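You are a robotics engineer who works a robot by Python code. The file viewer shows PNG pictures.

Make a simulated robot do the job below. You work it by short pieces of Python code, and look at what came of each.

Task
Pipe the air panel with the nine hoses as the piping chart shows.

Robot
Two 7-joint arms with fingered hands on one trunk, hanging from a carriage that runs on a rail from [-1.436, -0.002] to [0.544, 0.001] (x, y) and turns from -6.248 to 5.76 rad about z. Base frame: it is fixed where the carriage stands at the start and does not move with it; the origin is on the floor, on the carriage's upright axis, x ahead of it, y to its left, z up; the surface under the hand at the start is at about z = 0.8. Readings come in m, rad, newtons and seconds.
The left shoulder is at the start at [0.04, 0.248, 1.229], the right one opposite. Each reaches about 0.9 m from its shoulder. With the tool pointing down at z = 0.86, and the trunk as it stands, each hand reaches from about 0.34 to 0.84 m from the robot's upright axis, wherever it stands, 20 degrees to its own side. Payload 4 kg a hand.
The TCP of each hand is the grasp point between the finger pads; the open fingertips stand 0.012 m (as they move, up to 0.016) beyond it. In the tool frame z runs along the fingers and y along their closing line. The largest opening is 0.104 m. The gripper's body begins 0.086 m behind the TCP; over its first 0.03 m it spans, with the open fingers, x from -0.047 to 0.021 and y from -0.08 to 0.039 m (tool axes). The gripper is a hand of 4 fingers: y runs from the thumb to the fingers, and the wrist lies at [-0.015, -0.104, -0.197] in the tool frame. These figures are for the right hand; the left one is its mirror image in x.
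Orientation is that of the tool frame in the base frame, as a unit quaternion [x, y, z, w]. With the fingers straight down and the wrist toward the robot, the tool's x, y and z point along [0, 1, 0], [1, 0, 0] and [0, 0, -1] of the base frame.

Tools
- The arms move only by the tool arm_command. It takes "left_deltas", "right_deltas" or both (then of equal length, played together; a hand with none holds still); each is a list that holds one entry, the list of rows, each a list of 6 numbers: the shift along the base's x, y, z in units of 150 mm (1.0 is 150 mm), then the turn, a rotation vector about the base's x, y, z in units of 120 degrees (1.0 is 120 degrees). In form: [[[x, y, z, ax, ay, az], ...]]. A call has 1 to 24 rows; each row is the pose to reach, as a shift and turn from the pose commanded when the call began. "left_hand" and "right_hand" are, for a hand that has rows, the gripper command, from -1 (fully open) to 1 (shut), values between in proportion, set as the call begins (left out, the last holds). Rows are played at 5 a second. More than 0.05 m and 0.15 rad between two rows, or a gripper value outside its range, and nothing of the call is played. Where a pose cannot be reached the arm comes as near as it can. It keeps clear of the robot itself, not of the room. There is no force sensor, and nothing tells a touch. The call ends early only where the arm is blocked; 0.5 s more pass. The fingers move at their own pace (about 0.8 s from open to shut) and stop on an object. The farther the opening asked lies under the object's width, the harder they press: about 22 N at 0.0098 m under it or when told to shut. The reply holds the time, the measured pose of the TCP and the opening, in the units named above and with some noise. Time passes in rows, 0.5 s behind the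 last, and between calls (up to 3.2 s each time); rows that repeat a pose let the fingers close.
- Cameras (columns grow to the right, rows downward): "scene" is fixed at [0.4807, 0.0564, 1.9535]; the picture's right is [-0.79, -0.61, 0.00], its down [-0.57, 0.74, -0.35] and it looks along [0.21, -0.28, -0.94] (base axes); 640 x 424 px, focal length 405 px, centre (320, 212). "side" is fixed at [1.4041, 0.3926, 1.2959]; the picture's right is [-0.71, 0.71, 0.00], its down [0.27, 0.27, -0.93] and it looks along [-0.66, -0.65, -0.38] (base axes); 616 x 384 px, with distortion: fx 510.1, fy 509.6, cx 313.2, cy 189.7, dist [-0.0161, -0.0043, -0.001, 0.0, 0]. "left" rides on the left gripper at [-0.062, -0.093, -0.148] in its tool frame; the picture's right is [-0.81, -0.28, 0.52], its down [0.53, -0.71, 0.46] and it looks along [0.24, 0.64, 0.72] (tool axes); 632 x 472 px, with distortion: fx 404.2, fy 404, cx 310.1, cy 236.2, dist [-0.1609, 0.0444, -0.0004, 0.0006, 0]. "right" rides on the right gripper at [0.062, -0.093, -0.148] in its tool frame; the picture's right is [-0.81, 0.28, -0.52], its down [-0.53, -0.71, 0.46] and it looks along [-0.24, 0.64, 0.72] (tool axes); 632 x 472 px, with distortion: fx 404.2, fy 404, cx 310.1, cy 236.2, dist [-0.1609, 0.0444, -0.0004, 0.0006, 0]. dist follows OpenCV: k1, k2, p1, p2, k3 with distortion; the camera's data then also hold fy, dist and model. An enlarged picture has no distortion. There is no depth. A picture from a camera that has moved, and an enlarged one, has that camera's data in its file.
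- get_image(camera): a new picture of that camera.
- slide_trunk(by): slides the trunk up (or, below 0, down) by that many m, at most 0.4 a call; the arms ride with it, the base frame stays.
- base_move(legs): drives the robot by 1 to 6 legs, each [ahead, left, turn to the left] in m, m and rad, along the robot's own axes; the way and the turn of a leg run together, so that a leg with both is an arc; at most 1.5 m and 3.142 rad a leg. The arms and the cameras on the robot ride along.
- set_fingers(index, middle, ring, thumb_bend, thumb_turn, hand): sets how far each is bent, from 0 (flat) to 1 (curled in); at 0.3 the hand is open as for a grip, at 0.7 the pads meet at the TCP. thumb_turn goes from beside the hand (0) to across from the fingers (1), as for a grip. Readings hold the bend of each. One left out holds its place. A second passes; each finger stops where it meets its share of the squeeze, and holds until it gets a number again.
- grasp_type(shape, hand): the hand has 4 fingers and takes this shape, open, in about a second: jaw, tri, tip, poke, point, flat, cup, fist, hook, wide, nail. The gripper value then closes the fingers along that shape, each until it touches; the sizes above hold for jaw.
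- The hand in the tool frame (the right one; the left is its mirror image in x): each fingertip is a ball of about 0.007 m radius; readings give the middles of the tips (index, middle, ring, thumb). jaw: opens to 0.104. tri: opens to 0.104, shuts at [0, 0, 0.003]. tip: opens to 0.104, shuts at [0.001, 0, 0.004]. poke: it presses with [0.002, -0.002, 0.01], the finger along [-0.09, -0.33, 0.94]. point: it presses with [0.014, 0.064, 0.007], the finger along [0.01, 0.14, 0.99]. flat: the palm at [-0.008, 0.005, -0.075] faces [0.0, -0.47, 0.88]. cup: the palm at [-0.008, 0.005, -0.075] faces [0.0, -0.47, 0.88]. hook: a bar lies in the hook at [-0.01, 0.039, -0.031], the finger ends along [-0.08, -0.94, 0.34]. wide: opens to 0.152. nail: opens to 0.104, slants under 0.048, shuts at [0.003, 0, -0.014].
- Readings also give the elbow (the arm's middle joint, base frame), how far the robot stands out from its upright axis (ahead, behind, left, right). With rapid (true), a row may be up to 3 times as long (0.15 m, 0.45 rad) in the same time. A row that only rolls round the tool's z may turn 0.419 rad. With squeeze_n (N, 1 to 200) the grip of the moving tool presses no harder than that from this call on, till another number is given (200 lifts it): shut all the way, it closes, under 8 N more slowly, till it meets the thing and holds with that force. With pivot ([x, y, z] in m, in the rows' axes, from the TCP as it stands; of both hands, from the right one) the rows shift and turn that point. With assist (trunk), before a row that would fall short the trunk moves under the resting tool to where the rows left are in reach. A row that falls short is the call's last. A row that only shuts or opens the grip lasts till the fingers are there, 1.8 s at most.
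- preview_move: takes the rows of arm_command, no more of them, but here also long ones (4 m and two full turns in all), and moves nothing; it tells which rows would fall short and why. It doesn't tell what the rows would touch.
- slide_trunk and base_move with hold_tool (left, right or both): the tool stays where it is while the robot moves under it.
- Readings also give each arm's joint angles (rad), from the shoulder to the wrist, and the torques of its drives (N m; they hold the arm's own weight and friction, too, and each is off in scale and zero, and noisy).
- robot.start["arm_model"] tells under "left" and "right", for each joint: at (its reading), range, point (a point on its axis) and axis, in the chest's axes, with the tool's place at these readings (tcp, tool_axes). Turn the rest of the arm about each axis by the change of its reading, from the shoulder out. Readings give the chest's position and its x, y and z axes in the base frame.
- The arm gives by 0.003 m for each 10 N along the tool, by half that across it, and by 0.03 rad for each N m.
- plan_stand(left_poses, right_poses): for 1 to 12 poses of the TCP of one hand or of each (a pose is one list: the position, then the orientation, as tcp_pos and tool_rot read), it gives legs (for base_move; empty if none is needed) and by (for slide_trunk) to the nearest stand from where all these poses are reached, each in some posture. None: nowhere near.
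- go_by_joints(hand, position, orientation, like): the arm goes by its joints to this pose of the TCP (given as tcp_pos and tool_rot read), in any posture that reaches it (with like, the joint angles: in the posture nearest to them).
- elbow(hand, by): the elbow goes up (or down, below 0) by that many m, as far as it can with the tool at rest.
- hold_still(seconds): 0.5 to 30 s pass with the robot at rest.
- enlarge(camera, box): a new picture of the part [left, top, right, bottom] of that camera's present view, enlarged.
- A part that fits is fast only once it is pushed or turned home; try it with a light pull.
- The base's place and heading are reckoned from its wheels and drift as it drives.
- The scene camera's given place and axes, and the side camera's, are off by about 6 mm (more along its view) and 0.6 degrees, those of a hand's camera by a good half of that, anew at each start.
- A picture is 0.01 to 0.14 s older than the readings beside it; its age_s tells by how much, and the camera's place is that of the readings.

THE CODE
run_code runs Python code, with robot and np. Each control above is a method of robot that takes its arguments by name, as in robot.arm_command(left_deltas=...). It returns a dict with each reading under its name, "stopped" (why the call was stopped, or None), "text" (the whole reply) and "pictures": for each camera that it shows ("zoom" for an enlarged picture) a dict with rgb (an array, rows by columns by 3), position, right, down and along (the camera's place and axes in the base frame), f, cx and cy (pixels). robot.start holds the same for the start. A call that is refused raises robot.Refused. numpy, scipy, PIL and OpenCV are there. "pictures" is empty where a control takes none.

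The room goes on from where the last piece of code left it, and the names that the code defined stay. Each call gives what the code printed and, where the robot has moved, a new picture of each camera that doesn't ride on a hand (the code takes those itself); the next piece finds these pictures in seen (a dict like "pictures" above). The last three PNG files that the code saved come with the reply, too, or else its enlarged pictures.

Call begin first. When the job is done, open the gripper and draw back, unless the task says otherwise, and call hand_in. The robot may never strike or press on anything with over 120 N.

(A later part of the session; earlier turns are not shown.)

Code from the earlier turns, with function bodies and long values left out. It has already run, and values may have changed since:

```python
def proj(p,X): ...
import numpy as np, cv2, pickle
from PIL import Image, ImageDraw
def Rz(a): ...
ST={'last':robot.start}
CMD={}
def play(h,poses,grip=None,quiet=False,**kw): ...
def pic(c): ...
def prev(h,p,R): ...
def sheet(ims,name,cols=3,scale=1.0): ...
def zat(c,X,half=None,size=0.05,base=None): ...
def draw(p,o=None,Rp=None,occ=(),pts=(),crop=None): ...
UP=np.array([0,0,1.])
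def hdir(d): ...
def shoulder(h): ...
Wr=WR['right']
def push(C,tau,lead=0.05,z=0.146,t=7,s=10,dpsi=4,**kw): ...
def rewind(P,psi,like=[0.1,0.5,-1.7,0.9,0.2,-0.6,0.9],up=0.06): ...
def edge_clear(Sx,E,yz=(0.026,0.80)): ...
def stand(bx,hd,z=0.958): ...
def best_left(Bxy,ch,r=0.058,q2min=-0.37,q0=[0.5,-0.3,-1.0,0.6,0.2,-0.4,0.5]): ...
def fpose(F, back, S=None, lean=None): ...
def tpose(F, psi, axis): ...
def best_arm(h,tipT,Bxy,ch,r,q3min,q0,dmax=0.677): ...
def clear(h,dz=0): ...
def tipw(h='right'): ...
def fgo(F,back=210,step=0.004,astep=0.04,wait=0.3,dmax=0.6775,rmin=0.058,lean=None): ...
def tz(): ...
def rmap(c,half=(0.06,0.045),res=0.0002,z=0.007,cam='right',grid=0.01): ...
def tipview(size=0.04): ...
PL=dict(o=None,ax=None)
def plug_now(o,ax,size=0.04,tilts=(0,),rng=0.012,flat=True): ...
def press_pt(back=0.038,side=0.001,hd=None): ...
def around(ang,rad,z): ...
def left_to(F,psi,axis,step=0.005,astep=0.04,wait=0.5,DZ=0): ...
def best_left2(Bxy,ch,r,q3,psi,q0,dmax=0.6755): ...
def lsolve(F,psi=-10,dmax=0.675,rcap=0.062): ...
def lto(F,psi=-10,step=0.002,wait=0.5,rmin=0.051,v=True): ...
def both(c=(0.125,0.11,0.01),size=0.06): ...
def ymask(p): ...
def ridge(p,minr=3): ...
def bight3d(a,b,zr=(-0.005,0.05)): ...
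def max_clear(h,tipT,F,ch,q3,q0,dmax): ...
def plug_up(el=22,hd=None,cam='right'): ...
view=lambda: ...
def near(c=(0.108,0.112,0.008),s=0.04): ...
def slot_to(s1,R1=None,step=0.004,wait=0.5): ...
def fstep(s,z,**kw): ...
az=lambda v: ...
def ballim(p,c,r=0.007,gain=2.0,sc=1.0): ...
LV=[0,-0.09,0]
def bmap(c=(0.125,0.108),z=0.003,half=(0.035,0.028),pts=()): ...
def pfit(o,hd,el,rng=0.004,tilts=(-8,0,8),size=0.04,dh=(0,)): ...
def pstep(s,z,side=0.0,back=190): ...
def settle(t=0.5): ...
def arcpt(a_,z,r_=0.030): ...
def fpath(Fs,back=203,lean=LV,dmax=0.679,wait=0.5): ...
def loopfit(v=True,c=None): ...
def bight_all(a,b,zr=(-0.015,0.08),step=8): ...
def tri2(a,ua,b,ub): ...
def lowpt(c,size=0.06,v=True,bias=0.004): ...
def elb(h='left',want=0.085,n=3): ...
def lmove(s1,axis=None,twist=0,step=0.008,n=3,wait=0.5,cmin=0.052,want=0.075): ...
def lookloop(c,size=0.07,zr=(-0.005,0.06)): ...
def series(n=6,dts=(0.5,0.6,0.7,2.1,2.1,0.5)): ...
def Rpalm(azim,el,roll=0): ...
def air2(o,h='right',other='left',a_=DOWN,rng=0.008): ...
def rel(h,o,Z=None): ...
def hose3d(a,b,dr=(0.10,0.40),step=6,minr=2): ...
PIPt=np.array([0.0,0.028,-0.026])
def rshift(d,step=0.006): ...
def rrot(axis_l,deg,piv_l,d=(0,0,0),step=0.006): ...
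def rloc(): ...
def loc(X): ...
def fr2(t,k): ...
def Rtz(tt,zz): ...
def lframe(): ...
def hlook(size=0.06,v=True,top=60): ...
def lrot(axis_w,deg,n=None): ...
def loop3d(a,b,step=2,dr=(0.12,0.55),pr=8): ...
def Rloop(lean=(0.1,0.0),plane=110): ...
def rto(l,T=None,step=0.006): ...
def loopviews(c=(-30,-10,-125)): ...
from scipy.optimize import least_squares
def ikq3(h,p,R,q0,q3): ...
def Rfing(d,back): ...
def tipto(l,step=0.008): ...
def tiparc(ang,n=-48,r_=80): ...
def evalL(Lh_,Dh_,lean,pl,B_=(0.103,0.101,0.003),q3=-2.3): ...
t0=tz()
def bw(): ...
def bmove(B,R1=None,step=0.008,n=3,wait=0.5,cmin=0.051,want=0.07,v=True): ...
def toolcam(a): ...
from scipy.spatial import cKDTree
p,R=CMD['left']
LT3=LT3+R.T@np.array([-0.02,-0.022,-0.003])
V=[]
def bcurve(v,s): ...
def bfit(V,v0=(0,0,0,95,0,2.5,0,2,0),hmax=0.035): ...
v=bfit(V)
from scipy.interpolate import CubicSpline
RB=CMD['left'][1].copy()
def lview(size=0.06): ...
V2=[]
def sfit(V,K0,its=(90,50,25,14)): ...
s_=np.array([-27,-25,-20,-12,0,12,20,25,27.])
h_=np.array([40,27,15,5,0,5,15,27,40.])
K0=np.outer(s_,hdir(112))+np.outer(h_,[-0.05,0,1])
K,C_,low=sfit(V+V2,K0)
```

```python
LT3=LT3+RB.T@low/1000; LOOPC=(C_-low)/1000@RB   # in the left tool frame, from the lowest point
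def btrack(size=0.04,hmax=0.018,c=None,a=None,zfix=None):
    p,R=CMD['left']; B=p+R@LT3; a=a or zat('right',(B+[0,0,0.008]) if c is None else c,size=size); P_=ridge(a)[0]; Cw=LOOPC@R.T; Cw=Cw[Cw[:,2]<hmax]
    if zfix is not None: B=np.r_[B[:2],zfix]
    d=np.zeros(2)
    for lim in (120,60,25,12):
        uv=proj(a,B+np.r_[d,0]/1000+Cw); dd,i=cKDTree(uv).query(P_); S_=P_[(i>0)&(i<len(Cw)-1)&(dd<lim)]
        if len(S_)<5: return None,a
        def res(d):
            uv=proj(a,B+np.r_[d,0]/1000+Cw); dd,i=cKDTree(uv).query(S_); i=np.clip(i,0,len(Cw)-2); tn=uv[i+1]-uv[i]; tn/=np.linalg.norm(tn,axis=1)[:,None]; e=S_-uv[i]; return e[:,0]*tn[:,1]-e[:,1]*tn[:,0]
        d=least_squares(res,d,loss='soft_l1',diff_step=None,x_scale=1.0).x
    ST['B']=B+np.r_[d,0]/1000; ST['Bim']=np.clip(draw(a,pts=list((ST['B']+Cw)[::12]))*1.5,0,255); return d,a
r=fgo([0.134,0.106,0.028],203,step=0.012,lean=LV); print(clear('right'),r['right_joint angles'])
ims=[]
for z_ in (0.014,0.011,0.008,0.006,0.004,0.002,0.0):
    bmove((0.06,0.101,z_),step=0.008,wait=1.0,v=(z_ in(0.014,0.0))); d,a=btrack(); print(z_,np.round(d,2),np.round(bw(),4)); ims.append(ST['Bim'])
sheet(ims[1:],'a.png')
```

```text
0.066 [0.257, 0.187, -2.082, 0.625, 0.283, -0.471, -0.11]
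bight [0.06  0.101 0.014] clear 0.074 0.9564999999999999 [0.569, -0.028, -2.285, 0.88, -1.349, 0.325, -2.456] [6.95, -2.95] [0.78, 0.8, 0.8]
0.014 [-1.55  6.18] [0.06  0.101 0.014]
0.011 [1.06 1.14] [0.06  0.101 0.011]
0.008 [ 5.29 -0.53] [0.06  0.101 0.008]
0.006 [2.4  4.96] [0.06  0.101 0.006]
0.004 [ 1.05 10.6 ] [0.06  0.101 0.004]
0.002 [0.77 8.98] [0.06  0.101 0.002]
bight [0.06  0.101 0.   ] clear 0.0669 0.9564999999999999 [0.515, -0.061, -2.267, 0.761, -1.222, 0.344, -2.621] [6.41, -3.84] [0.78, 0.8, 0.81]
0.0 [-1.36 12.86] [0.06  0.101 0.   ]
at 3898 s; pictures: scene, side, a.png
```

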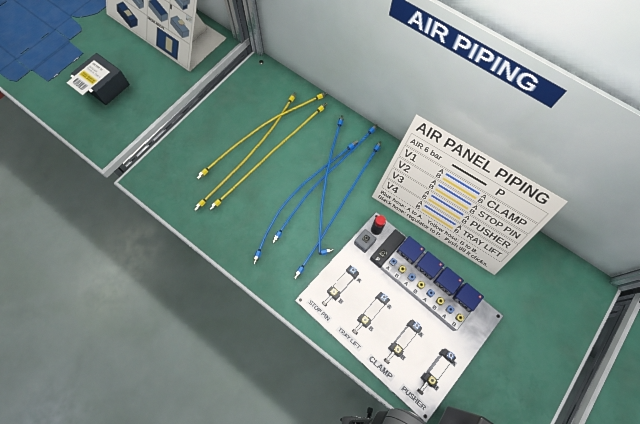

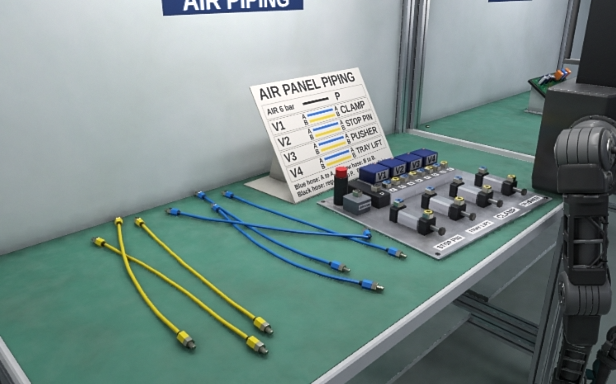

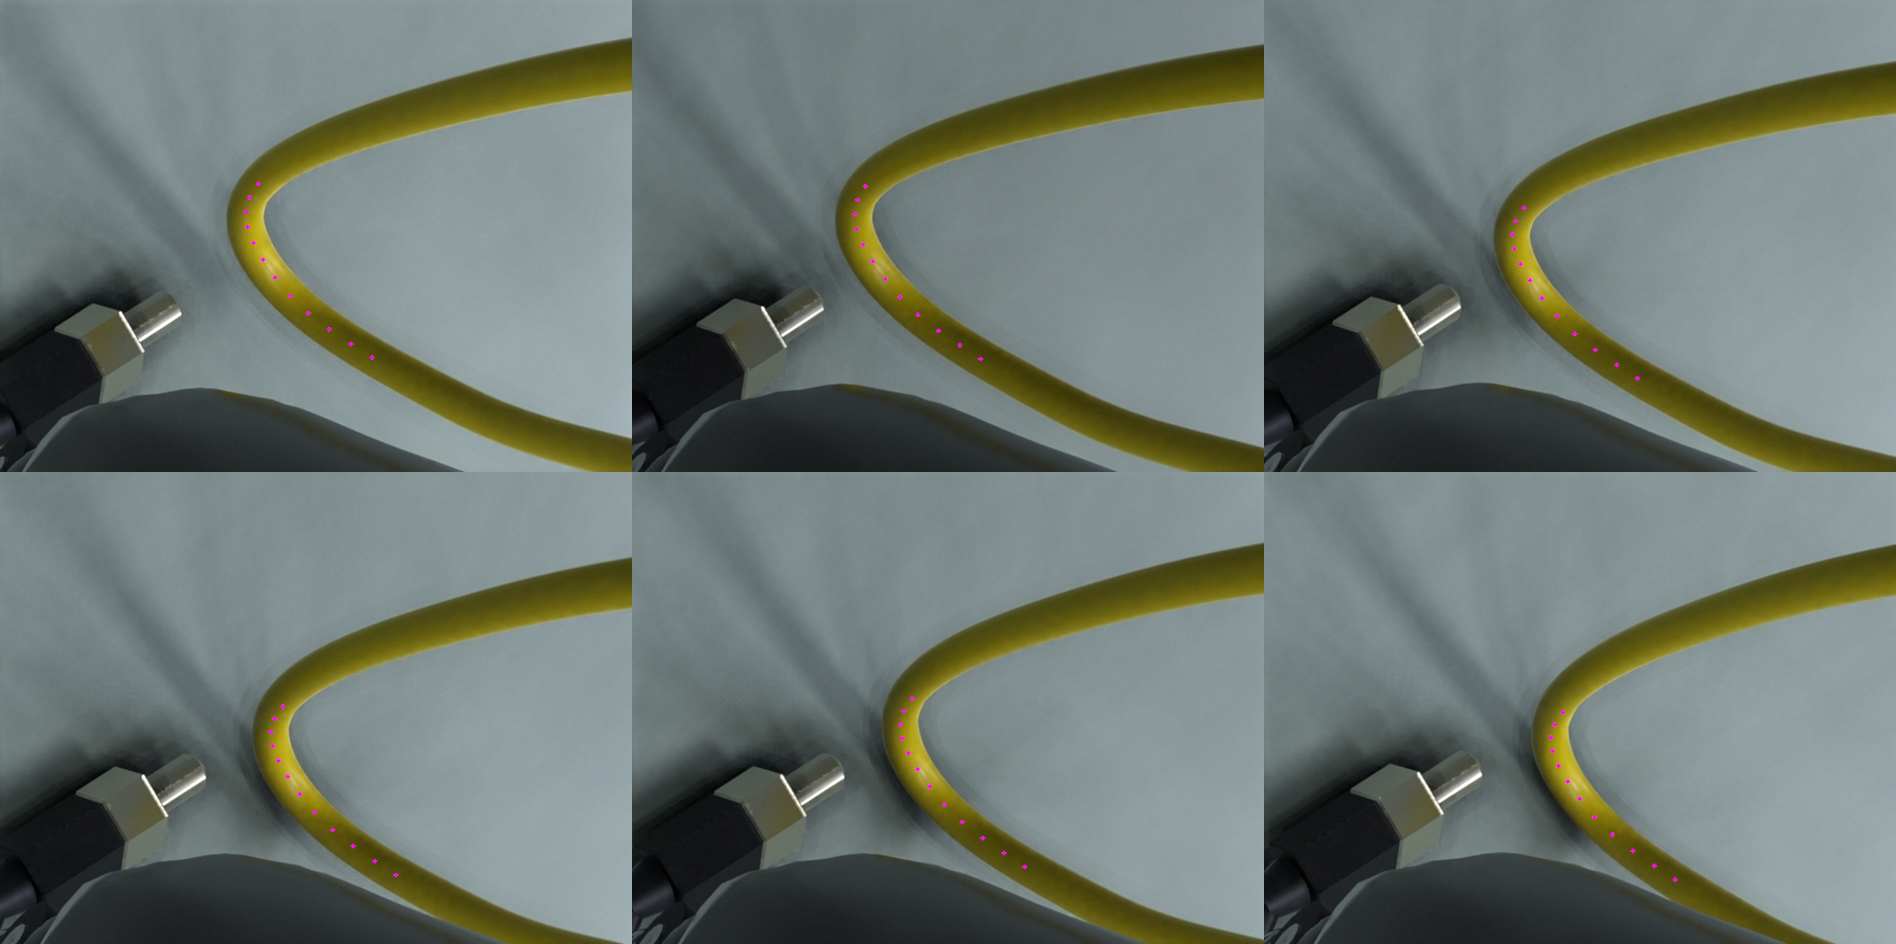

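```python
def bser(n=4,dt=0.5):
    o=[]
    for i in range(n):
        d,a=btrack(); o.append(np.round(d,1).tolist()); settle(dt)
    print(np.round(bw(),4),o,ST['last']['left_bend'][:3])
def bstep(d,n=2):
    p,R=CMD['left']; d=np.array(d)/1000; r=play('left',[(p+d*k/n,R) for k in range(1,n+1)])
    if r['bad'] or clear('left')<0.051 or tz()<t0-0.0015: raise RuntimeError('left')
bser(); ims=[ST['Bim']]
for dz_ in (2,2,2):
    bstep((0,0,dz_)); bser(5); ims.append(ST['Bim'])
sheet(ims,'a.png',cols=2)
```

```text
[0.06  0.101 0.   ] [[0.3, 13.4], [1.9, 15.7], [5.9, 16.3], [2.1, 10.6]] [0.78, 0.8, 0.79]
[0.06  0.101 0.002] [[0.5, 19.0], [0.9, 17.0], [0.9, 12.7], [6.3, 20.8], [4.4, 22.0]] [0.79, 0.8, 0.81]
[0.06  0.101 0.004] [[4.1, 22.1], [3.2, 20.7], [2.1, 18.9], [3.2, 24.9], [1.0, 16.6]] [0.78, 0.79, 0.79]
Traceback (most recent call last):
  File "code430", line 11, in <module>
    bstep((0,0,dz_)); bser(5); ims.append(ST['Bim'])
                      ~~~~^^^
  File "code430", line 4, in bser
    d,a=btrack(); o.append(np.round(d,1).tolist()); settle(dt)
                           ~~~~~~~~^^^^^
TypeError: unsupported operand type(s) for *: 'NoneType' and 'float'
at 3914 s; pictures: scene, side, 5507_zoom.png, 5510_zoom.png, 5514_zoom.png
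```

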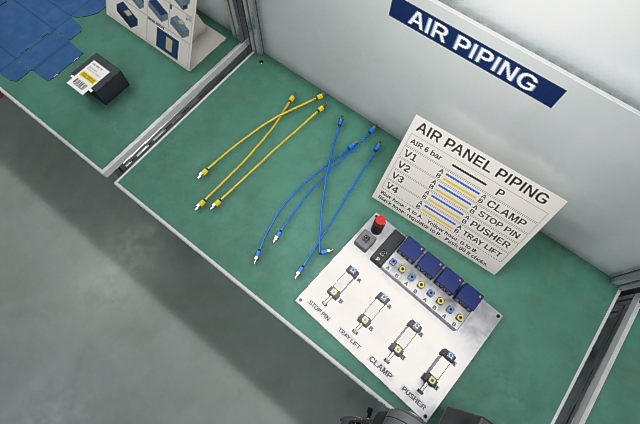

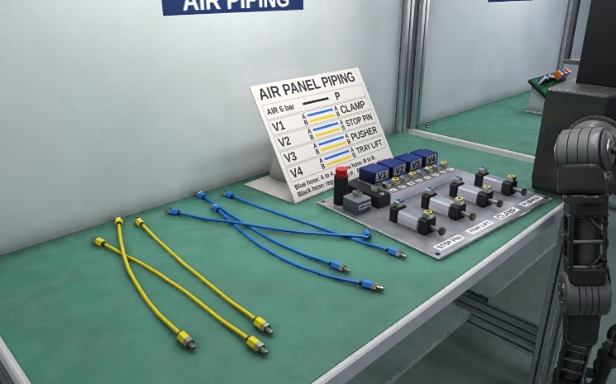

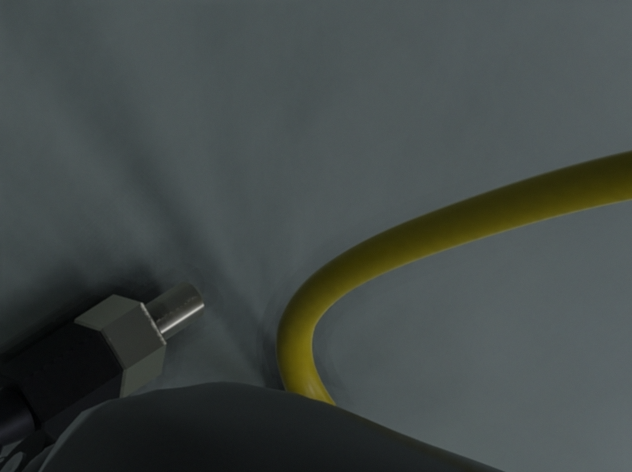

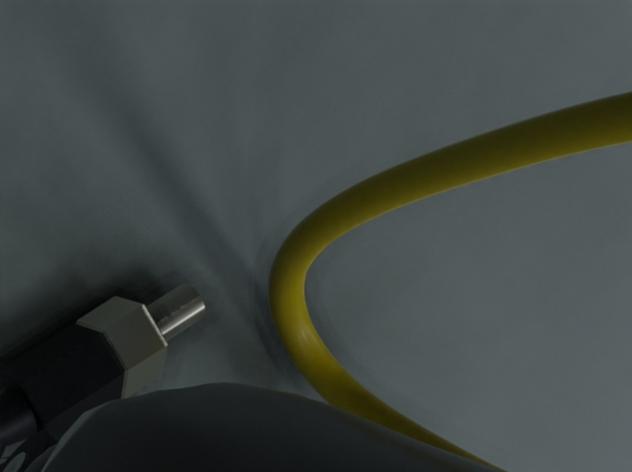

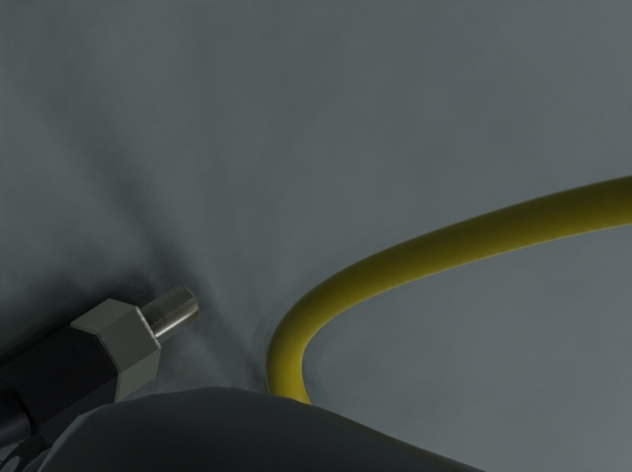

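```python
def jit(n=6):
    o=np.array([settle(0.5)['left_fingertips'][:3] for i in range(n)]); print('jitter mm',np.round(np.ptp(o,axis=0).max(1)*1000,1),ST['last']['left_bend'])
jit(4)
bstep((0,0,-9),n=3); jit(4); ims=[pic('right')]
bstep((0,0,-4),n=2); jit(4); ims+=[pic('right'),pic('left')]
sheet(ims,'a.png')
```

```text
jitter mm [0. 0. 0.] [0.78, 0.8, 0.8, 0.58, 1.0]
jitter mm [0. 0. 0.] [0.78, 0.8, 0.8, 0.58, 1.0]
jitter mm [0. 0. 0.] [0.78, 0.8, 0.8, 0.58, 1.0]
at 3923 s; pictures: scene, side, a.png
```

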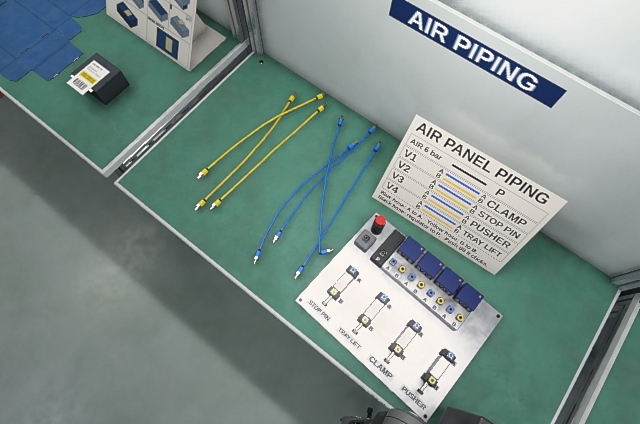

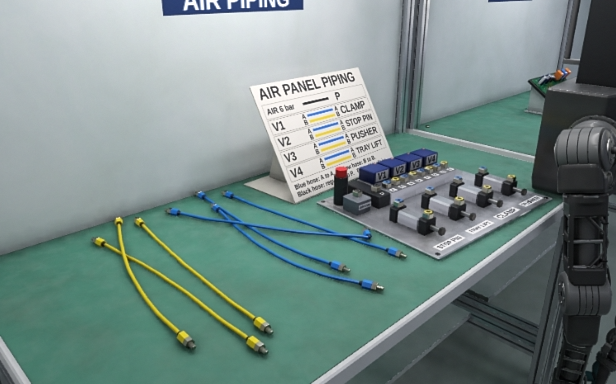

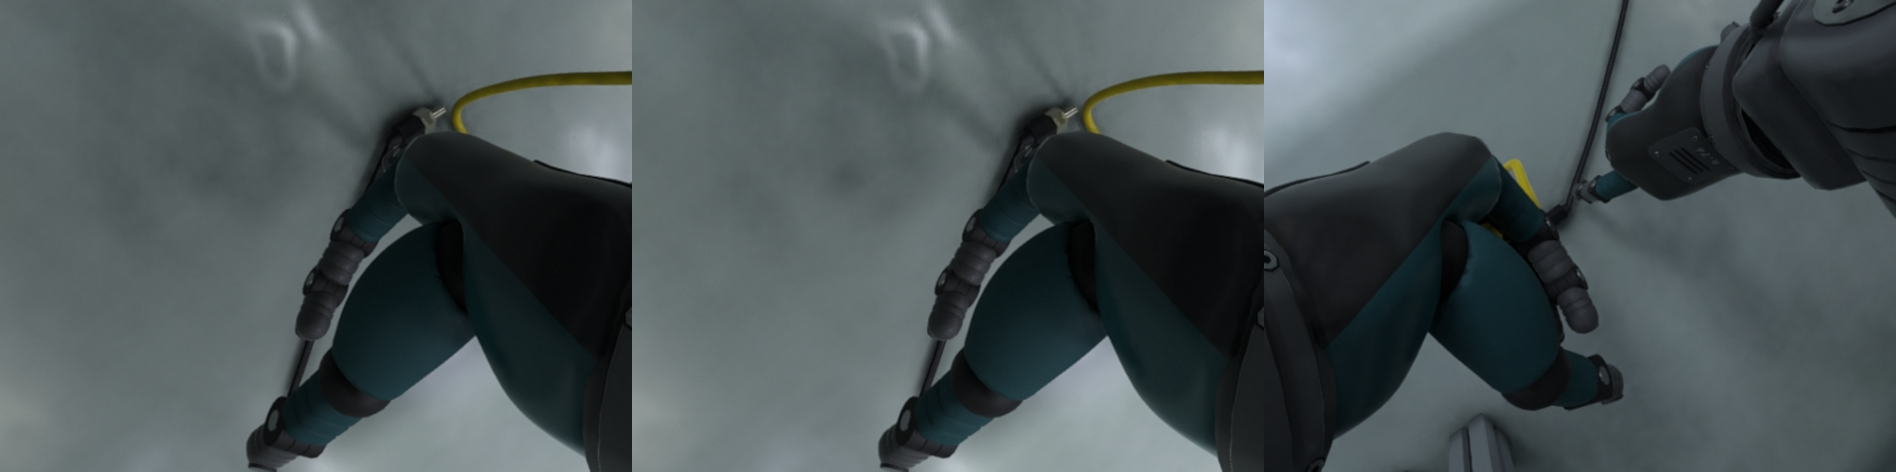

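```python
bstep((0,0,22),n=6); bmove((0.055,0.078,0.015),step=0.004,wait=3); jit(3)
p,R=CMD['left']; LT3=LT3+R.T@np.array([0.002,0.024,0]); bser(4); ims=[ST['Bim']]
sheet(ims+[pic('right')],'a.png')
```

```text
bight [0.055 0.078 0.015] clear 0.0703 0.9564999999999999 [0.545, 0.021, -2.251, 0.953, -1.569, 0.316, -2.286] [6.61, -3.01] [0.78, 0.8, 0.8]
jitter mm [0. 0. 0.] [0.78, 0.8, 0.8, 0.58, 1.0]
[0.057 0.102 0.015] [[4.5, -3.3], [4.5, -3.2], [4.4, -3.2], [4.5, -3.3]] [0.78, 0.8, 0.8]
at 3934 s; pictures: scene, side, a.png
```

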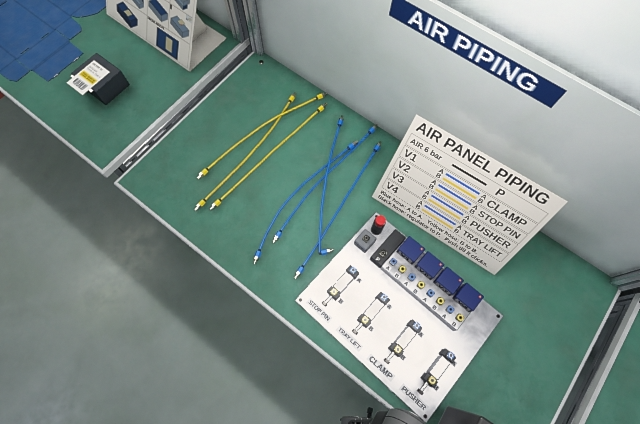

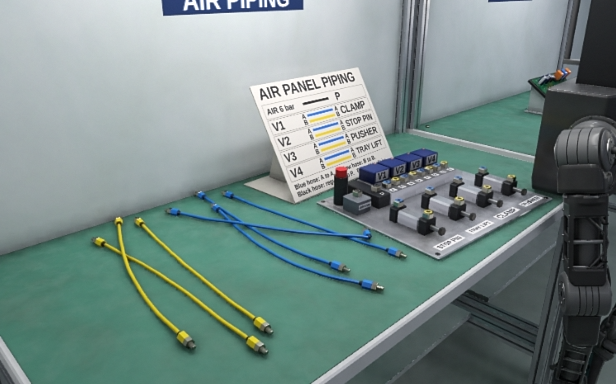

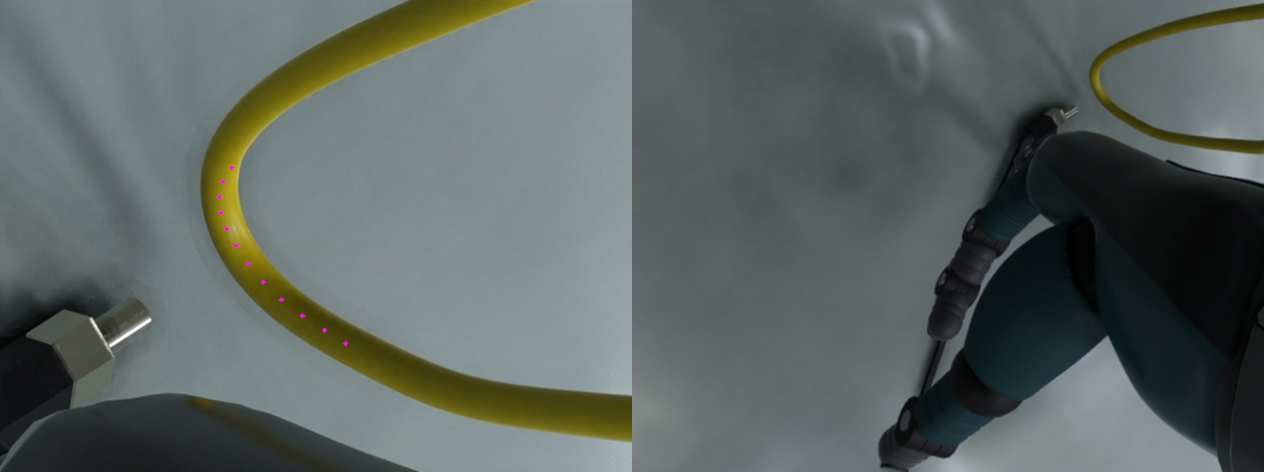

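```python
p,R=CMD['left']; LT3=LT3+R.T@np.array([0.0045,-0.003,0])
def refit(views=[((0.06,0.10,0.022),0),((0.035,0.105,0.022),28),((0.0,0.10,0.022),0),((0.06,0.105,0.025),-15),((0.06,0.07,0.022),0)]):
    global LT3,LOOPC,KK
    V=[]
    for B_,yaw in views: bmove(B_,Rz(yaw)@RB,step=0.006,wait=2,v=False); V.append(lview())
    K,C_,low=sfit(V,KK); LT3=LT3+RB.T@low/1000; LOOPC=(C_-low)/1000@RB; KK=K-low; print(np.round(KK,1).tolist()); jit(2)
    return [np.clip(draw(q,pts=list(C_[::12]/1000))*1.4,0,255) for q in V]
KK=K-low
sheet(refit(),'a.png')
```

```text
STOP 0.0502 0.9564999999999999 [0.4, 0.248, -2.026, 1.154, -2.721, 0.241, -1.044]
Traceback (most recent call last):
  File "code433", line 9, in <module>
    sheet(refit(),'a.png')
          ~~~~~^^
  File "code433", line 5, in refit
    for B_,yaw in views: bmove(B_,Rz(yaw)@RB,step=0.006,wait=2,v=False); V.append(lview())
                         ~~~~~^^^^^^^^^^^^^^^^^^^^^^^^^^^^^^^^^^^^^^^^^
  File "code424", line 17, in bmove
    print('STOP',clear('left'),tz(),r['left_joint angles']); upd(robot.elbow(hand='left',by=0.015)); raise RuntimeError('left')
                                                                                                     ^^^^^^^^^^^^^^^^^^^^^^^^^^
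RuntimeError: left
at 3947 s; pictures: scene, side, 5561_zoom.png
```

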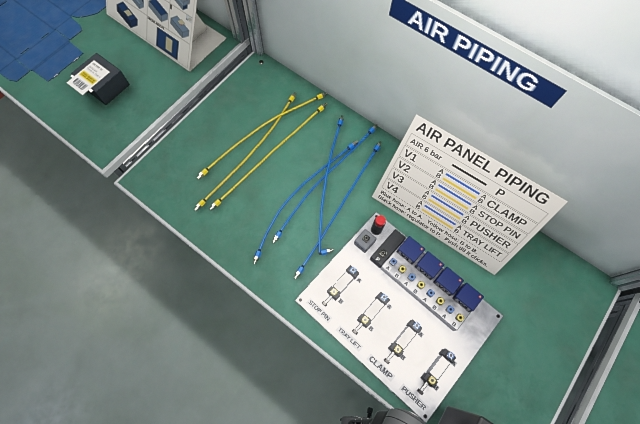

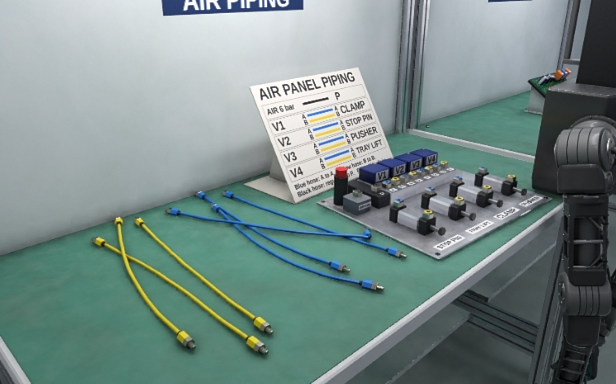

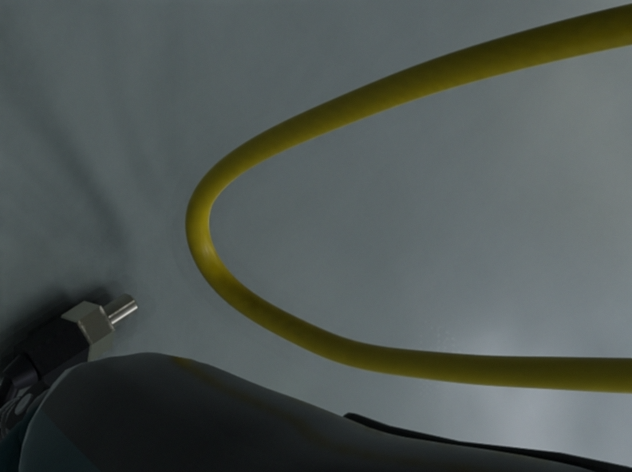

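```python
elb('left',0.08)
sheet(refit([((0.04,0.135,0.025),22),((0.0,0.12,0.022),0),((0.05,0.125,0.025),-18),((0.06,0.10,0.022),0)]),'a.png',cols=2)
```

```text
low [ 4.9 -4.3  5.5] tangent 94.8 cost 17.5 offs [-0.   0.3 -0.4  0.9  0.4 -0.1  0.2 -1.6]
[[0.5, -21.2, 39.4], [1.5, -20.4, 26.5], [1.8, -17.3, 13.8], [1.0, -9.7, 3.3], [-0.2, 2.5, 0.2], [-0.2, 13.5, 6.9], [0.5, 21.1, 17.4], [2.0, 26.8, 29.0], [3.4, 31.1, 41.2]]
jitter mm [0. 0. 0.] [0.78, 0.8, 0.8, 0.58, 1.0]
at 3971 s; pictures: scene, side, a.png
```

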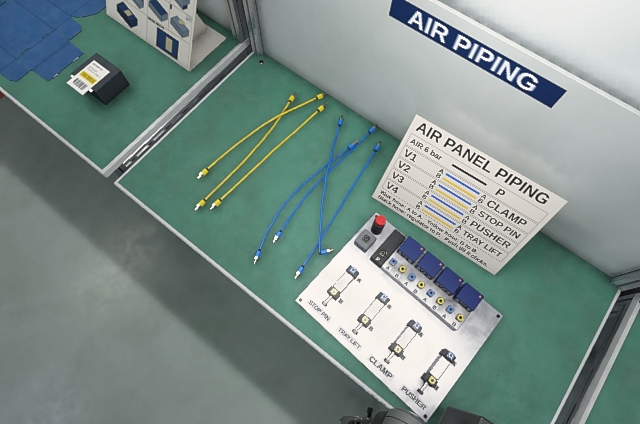

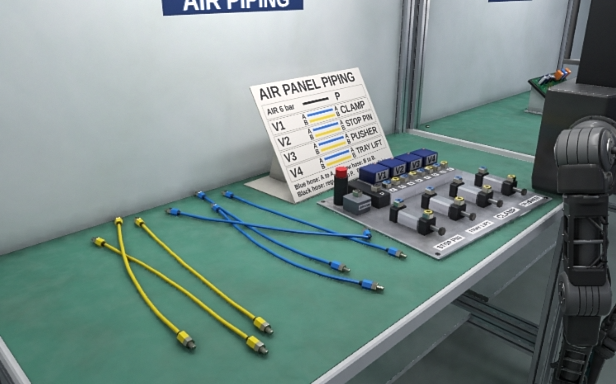

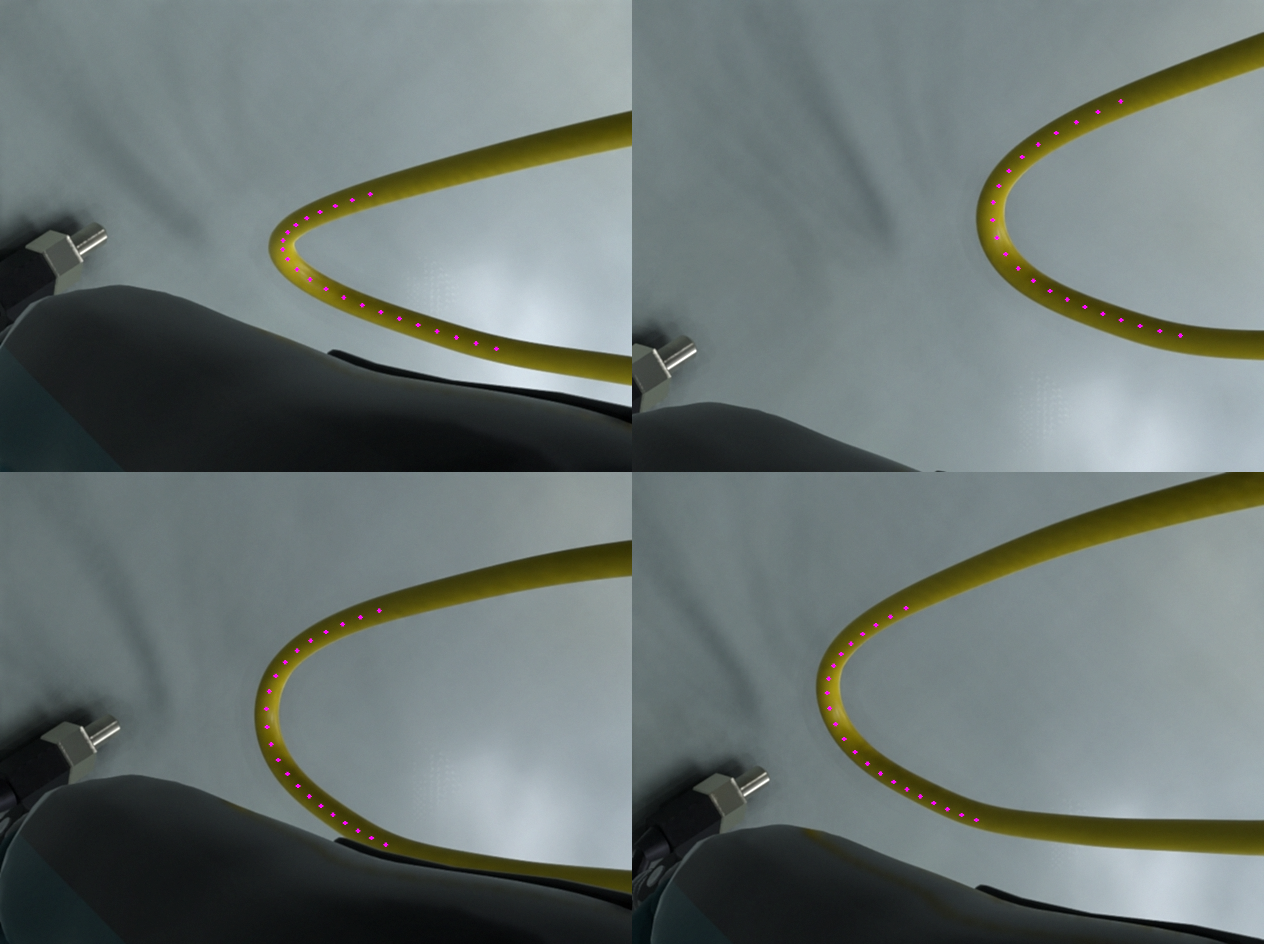

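```python
bmove((0.064,0.10,0.009),step=0.005,wait=1.5); ims=[]
for k in range(6):
    d0,a=btrack(); B0=ST['B'].copy(); ims.append(ST['Bim']); bstep((-4,0,0)); settle(1); d1,a=btrack(); B1=ST['B'].copy(); bstep((4,0,0)); settle(0.5)
    print(round(bw()[2],4),'offset',np.round(d0,1),'moved',np.round((B1-B0)*1000,1),clear('left'),ST['last']['left_bend'][:3])
    if abs(B1[0]-B0[0])<0.0015: break
    bstep((0,0,-1.5)); settle(1)
sheet(ims,'a.png')
```

```text
bight [0.064 0.1   0.009] clear 0.0677 0.9564999999999999 [0.534, -0.023, -2.295, 0.86, -1.337, 0.304, -2.482] [6.4, -2.96] [0.78, 0.8, 0.8]
0.009 offset [-1.3 -0.2] moved [-4.5  0.2  0. ] 0.0605 [0.78, 0.8, 0.8]
0.0075 offset [-0.9  0.1] moved [-3.9  0.8  0. ] 0.0584 [0.78, 0.8, 0.8]
0.006 offset [-1.3  0.4] moved [-3.6 -0.   0. ] 0.0586 [0.78, 0.8, 0.8]
0.0045 offset [-1.7  0. ] moved [-4.3 -0.3  0. ] 0.0583 [0.78, 0.8, 0.8]
0.003 offset [-1.7  0. ] moved [-4.1  0.3  0. ] 0.056 [0.78, 0.8, 0.8]
0.0015 offset [-2.3 -0.6] moved [-0.2  0.5  0. ] 0.0559 [0.78, 0.8, 0.8]
at 4002 s; pictures: scene, side, a.png
```

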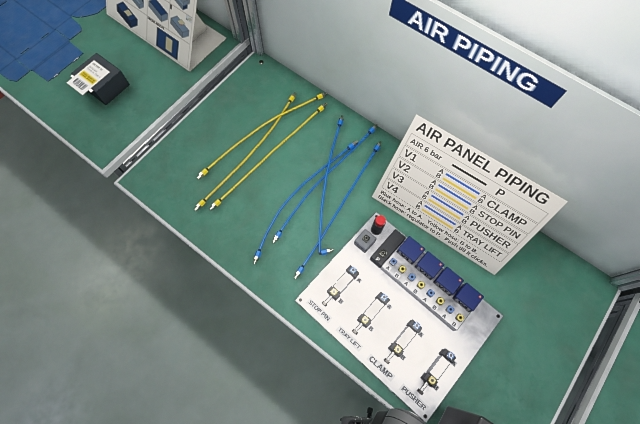

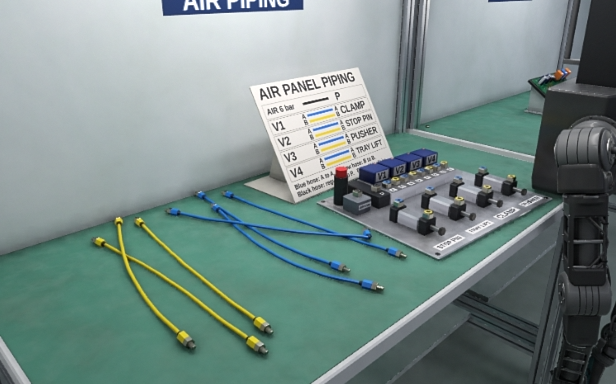

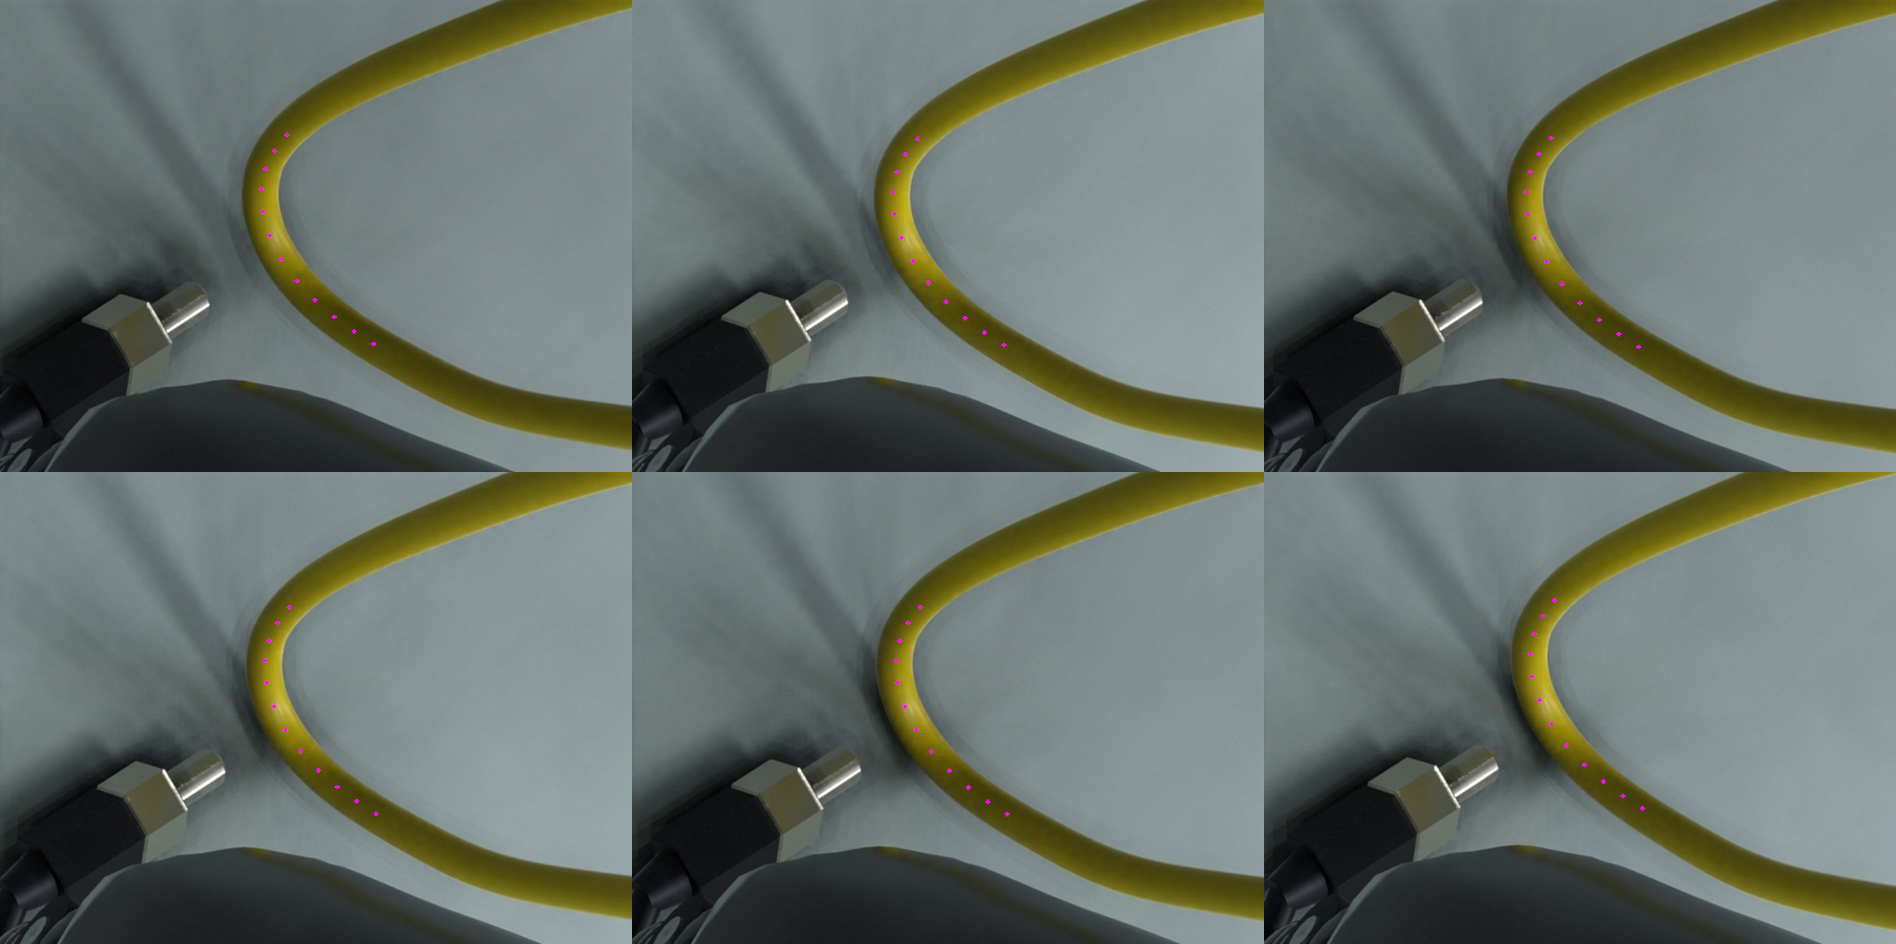

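```python
bmove((0.064,0.1005,0.006),step=0.003,wait=0.5,v=False); elb('left',0.072); bmove((0.073,0.101,0.0034),step=0.003,wait=1.5)
d,a=btrack(); print('bight',np.round(ST['B'],4)); im0=ST['Bim']
im=pfit(np.array([0.0899,0.1008,0.007]),181,0,tilts=(0,),dh=(0,))
p,R=CMD['left']; print(prev('left',p+np.array([0.033,0,0]),R)[:200]); print(np.round(p+R@PIPt,3), 'd',np.linalg.norm(p+np.array([0.033,0,0])+R@(Wr*[-1,1,1])-shoulder('left')))
m=bmap((0.115,0.105),0.006,(0.04,0.025),pts=[(0.1288,0.1042,0.006)])
sheet([im0,im,m],'a.png')
```

```text
bight [0.073  0.101  0.0034] clear 0.0687 0.9564999999999999 [0.552, -0.119, -2.459, 0.771, -0.963, 0.26, -2.691] [6.2, -3.19] [0.78, 0.8, 0.8]
bight [0.0709 0.1006 0.0034]
plug [0.0904 0.099  0.0074] hd 180.5 rise 1.3 score 0.58 rear [0.1164 0.0992 0.0068] tip [0.1337 0.1067 0.0295] off [ 0.0003 -0.0007 -0.0015]
every row is in reach
left fingertips at the last pose, as now bent (base frame): [[0.091, 0.073, 0.207], [0.077, 0.079, 0.205], [0.061, 0.079, 0.2], [0.082, 0.048, 0.217]]
[0.061 0.108 0.185] d 0.6595796009649835
at 4009 s; pictures: scene, side, a.png
```

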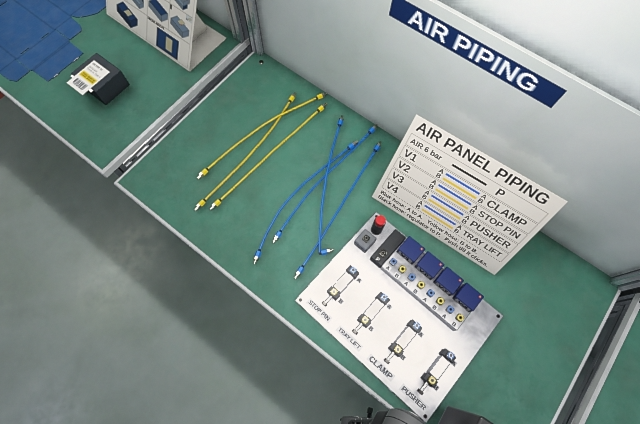

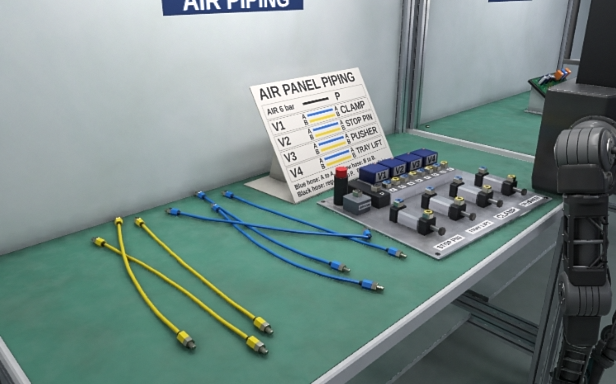

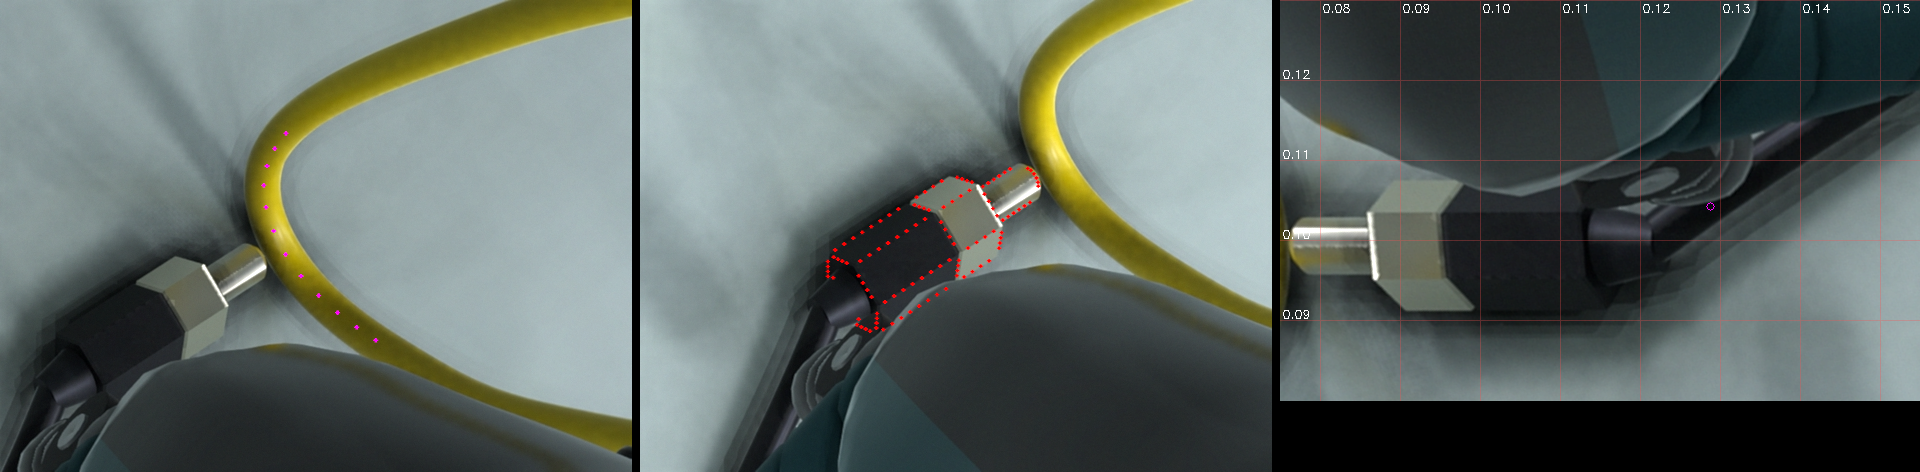

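```python
bstep((0,-1.5,0))
Fl=np.array([0.1295,0.1016,0.0])
fpath([Fl+[0.002,0.002,0.025],Fl+[0,0,0.021],Fl+[0,0,0.019]]); ims=[near((0.105,0.1,0.008),0.035)]
fpath([Fl+[0,0,0.0165],Fl+[0,0,0.0145]],wait=0.5); ims.append(pfit(np.array([0.0905,0.099,0.011]),181,8,tilts=(-8,0,8),dh=(0,)))
fpath([Fl+[0,0,0.013],Fl+[0,0,0.0118]],wait=0.5); ims.append(pfit(PL['o']+[0,0,0.003],PL['hd'],PL['el']+7,tilts=(-8,0,8),dh=(0,)))
sheet(ims,'a.png')
```

```text
[0.1286 0.102  0.0199] 0.057 0.9564999999999999 0.489 [2.51, -0.95]
[0.1283 0.1014 0.015 ] 0.0526 0.9564999999999999 0.401 [3.07, -0.86]
plug [0.0943 0.0986 0.0147] hd 174.2 rise 1.7 score 0.38 rear [0.1202 0.096  0.0139] tip [0.1283 0.1014 0.015 ] off [ 0.0012  0.0002 -0.0005]
[0.1305 0.1001 0.013 ] 0.0508 0.9564999999999999 0.339 [2.28, -2.33]
plug [0.1011 0.0972 0.0263] hd 172.8 rise 5.9 score 0.39 rear [0.1267 0.094  0.0236] tip [0.1305 0.1001 0.013 ] off [-0.001   0.0015 -0.0006]
at 4014 s; pictures: scene, side, a.png
```

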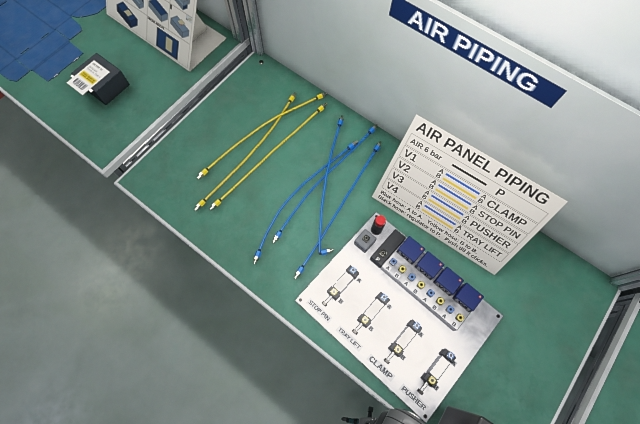

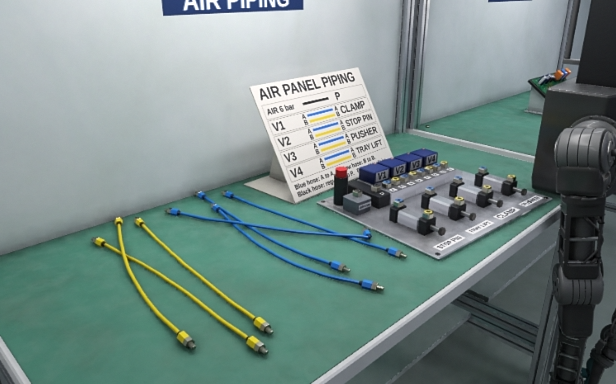

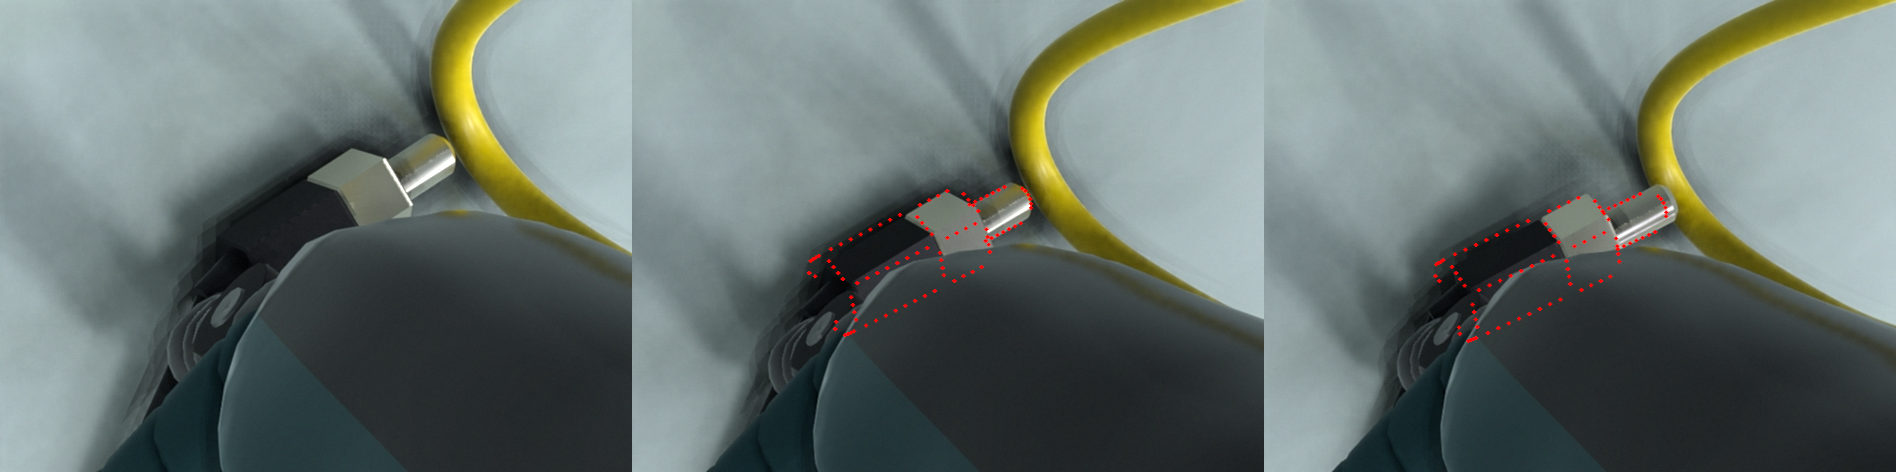

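```python
Z=zat('right',(0.1,0.1,0.01),size=0.03); Image.fromarray(np.clip(Z['rgb']*1.6,0,255).astype(np.uint8)).save('a.png')
J0=np.array([0.1234,0.0993])
def lever_model(hd,el,J=J0):
    t=np.radians(el); a_=hdir(hd)*np.cos(t)+UP*np.sin(t); return np.r_[J,max(0.003,0.007*np.cos(t)-0.007*np.sin(t))],a_
for hd in (175,181,187):
    print(hd,[(el,np.round(proj(Z,lever_model(hd,el)[0]+0.045*lever_model(hd,el)[1])).astype(int).tolist()) for el in (0,7,14,21,27)])
print(Z['position'])
```

```text
175 [(0, [436, 182]), (7, [454, 179]), (14, [468, 178]), (21, [476, 180]), (27, [479, 184])]
181 [(0, [422, 149]), (7, [440, 146]), (14, [454, 145]), (21, [463, 148]), (27, [466, 152])]
187 [(0, [405, 118]), (7, [423, 114]), (14, [437, 114]), (21, [446, 117]), (27, [450, 123])]
[0.2159 0.0541 0.2366]
at 4014 s; pictures: a.png
```

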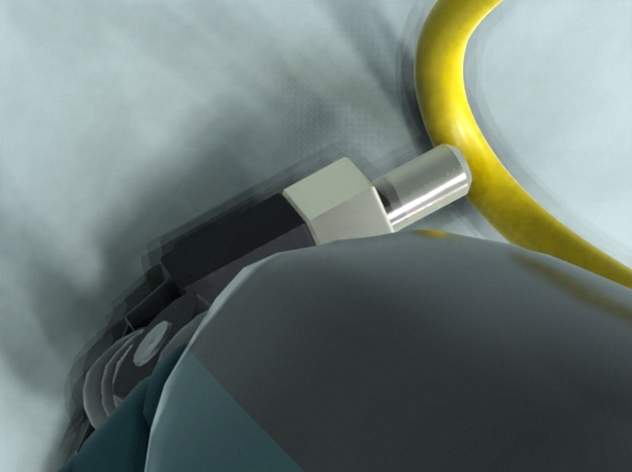

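```python
ims=[]
for d_ in [(12,1.5,0),(8,0,0),(6,0,0)]:
    bstep(d_,n=3); settle(0.6); d,a=btrack(c=(0.1,0.1,0.008),size=0.032); print(np.round(bw(),4),'offset',None if d is None else np.round(d,1),clear('left'),ST['last']['left_joint angles']); ims.append(ST['Bim'])
sheet(ims,'a.png')
```

```text
[0.085  0.101  0.0034] offset [-13.4  -0.5] 0.0634 [0.496, -0.106, -2.32, 0.728, -1.176, 0.323, -2.613]
[0.093  0.101  0.0034] offset [-1.6  1.5] 0.0592 [0.454, -0.106, -2.222, 0.695, -1.297, 0.363, -2.588]
[0.099  0.101  0.0034] offset [-6.1  0.9] 0.0547 [0.426, -0.112, -2.155, 0.67, -1.37, 0.393, -2.581]
at 4019 s; pictures: scene, side, a.png
```

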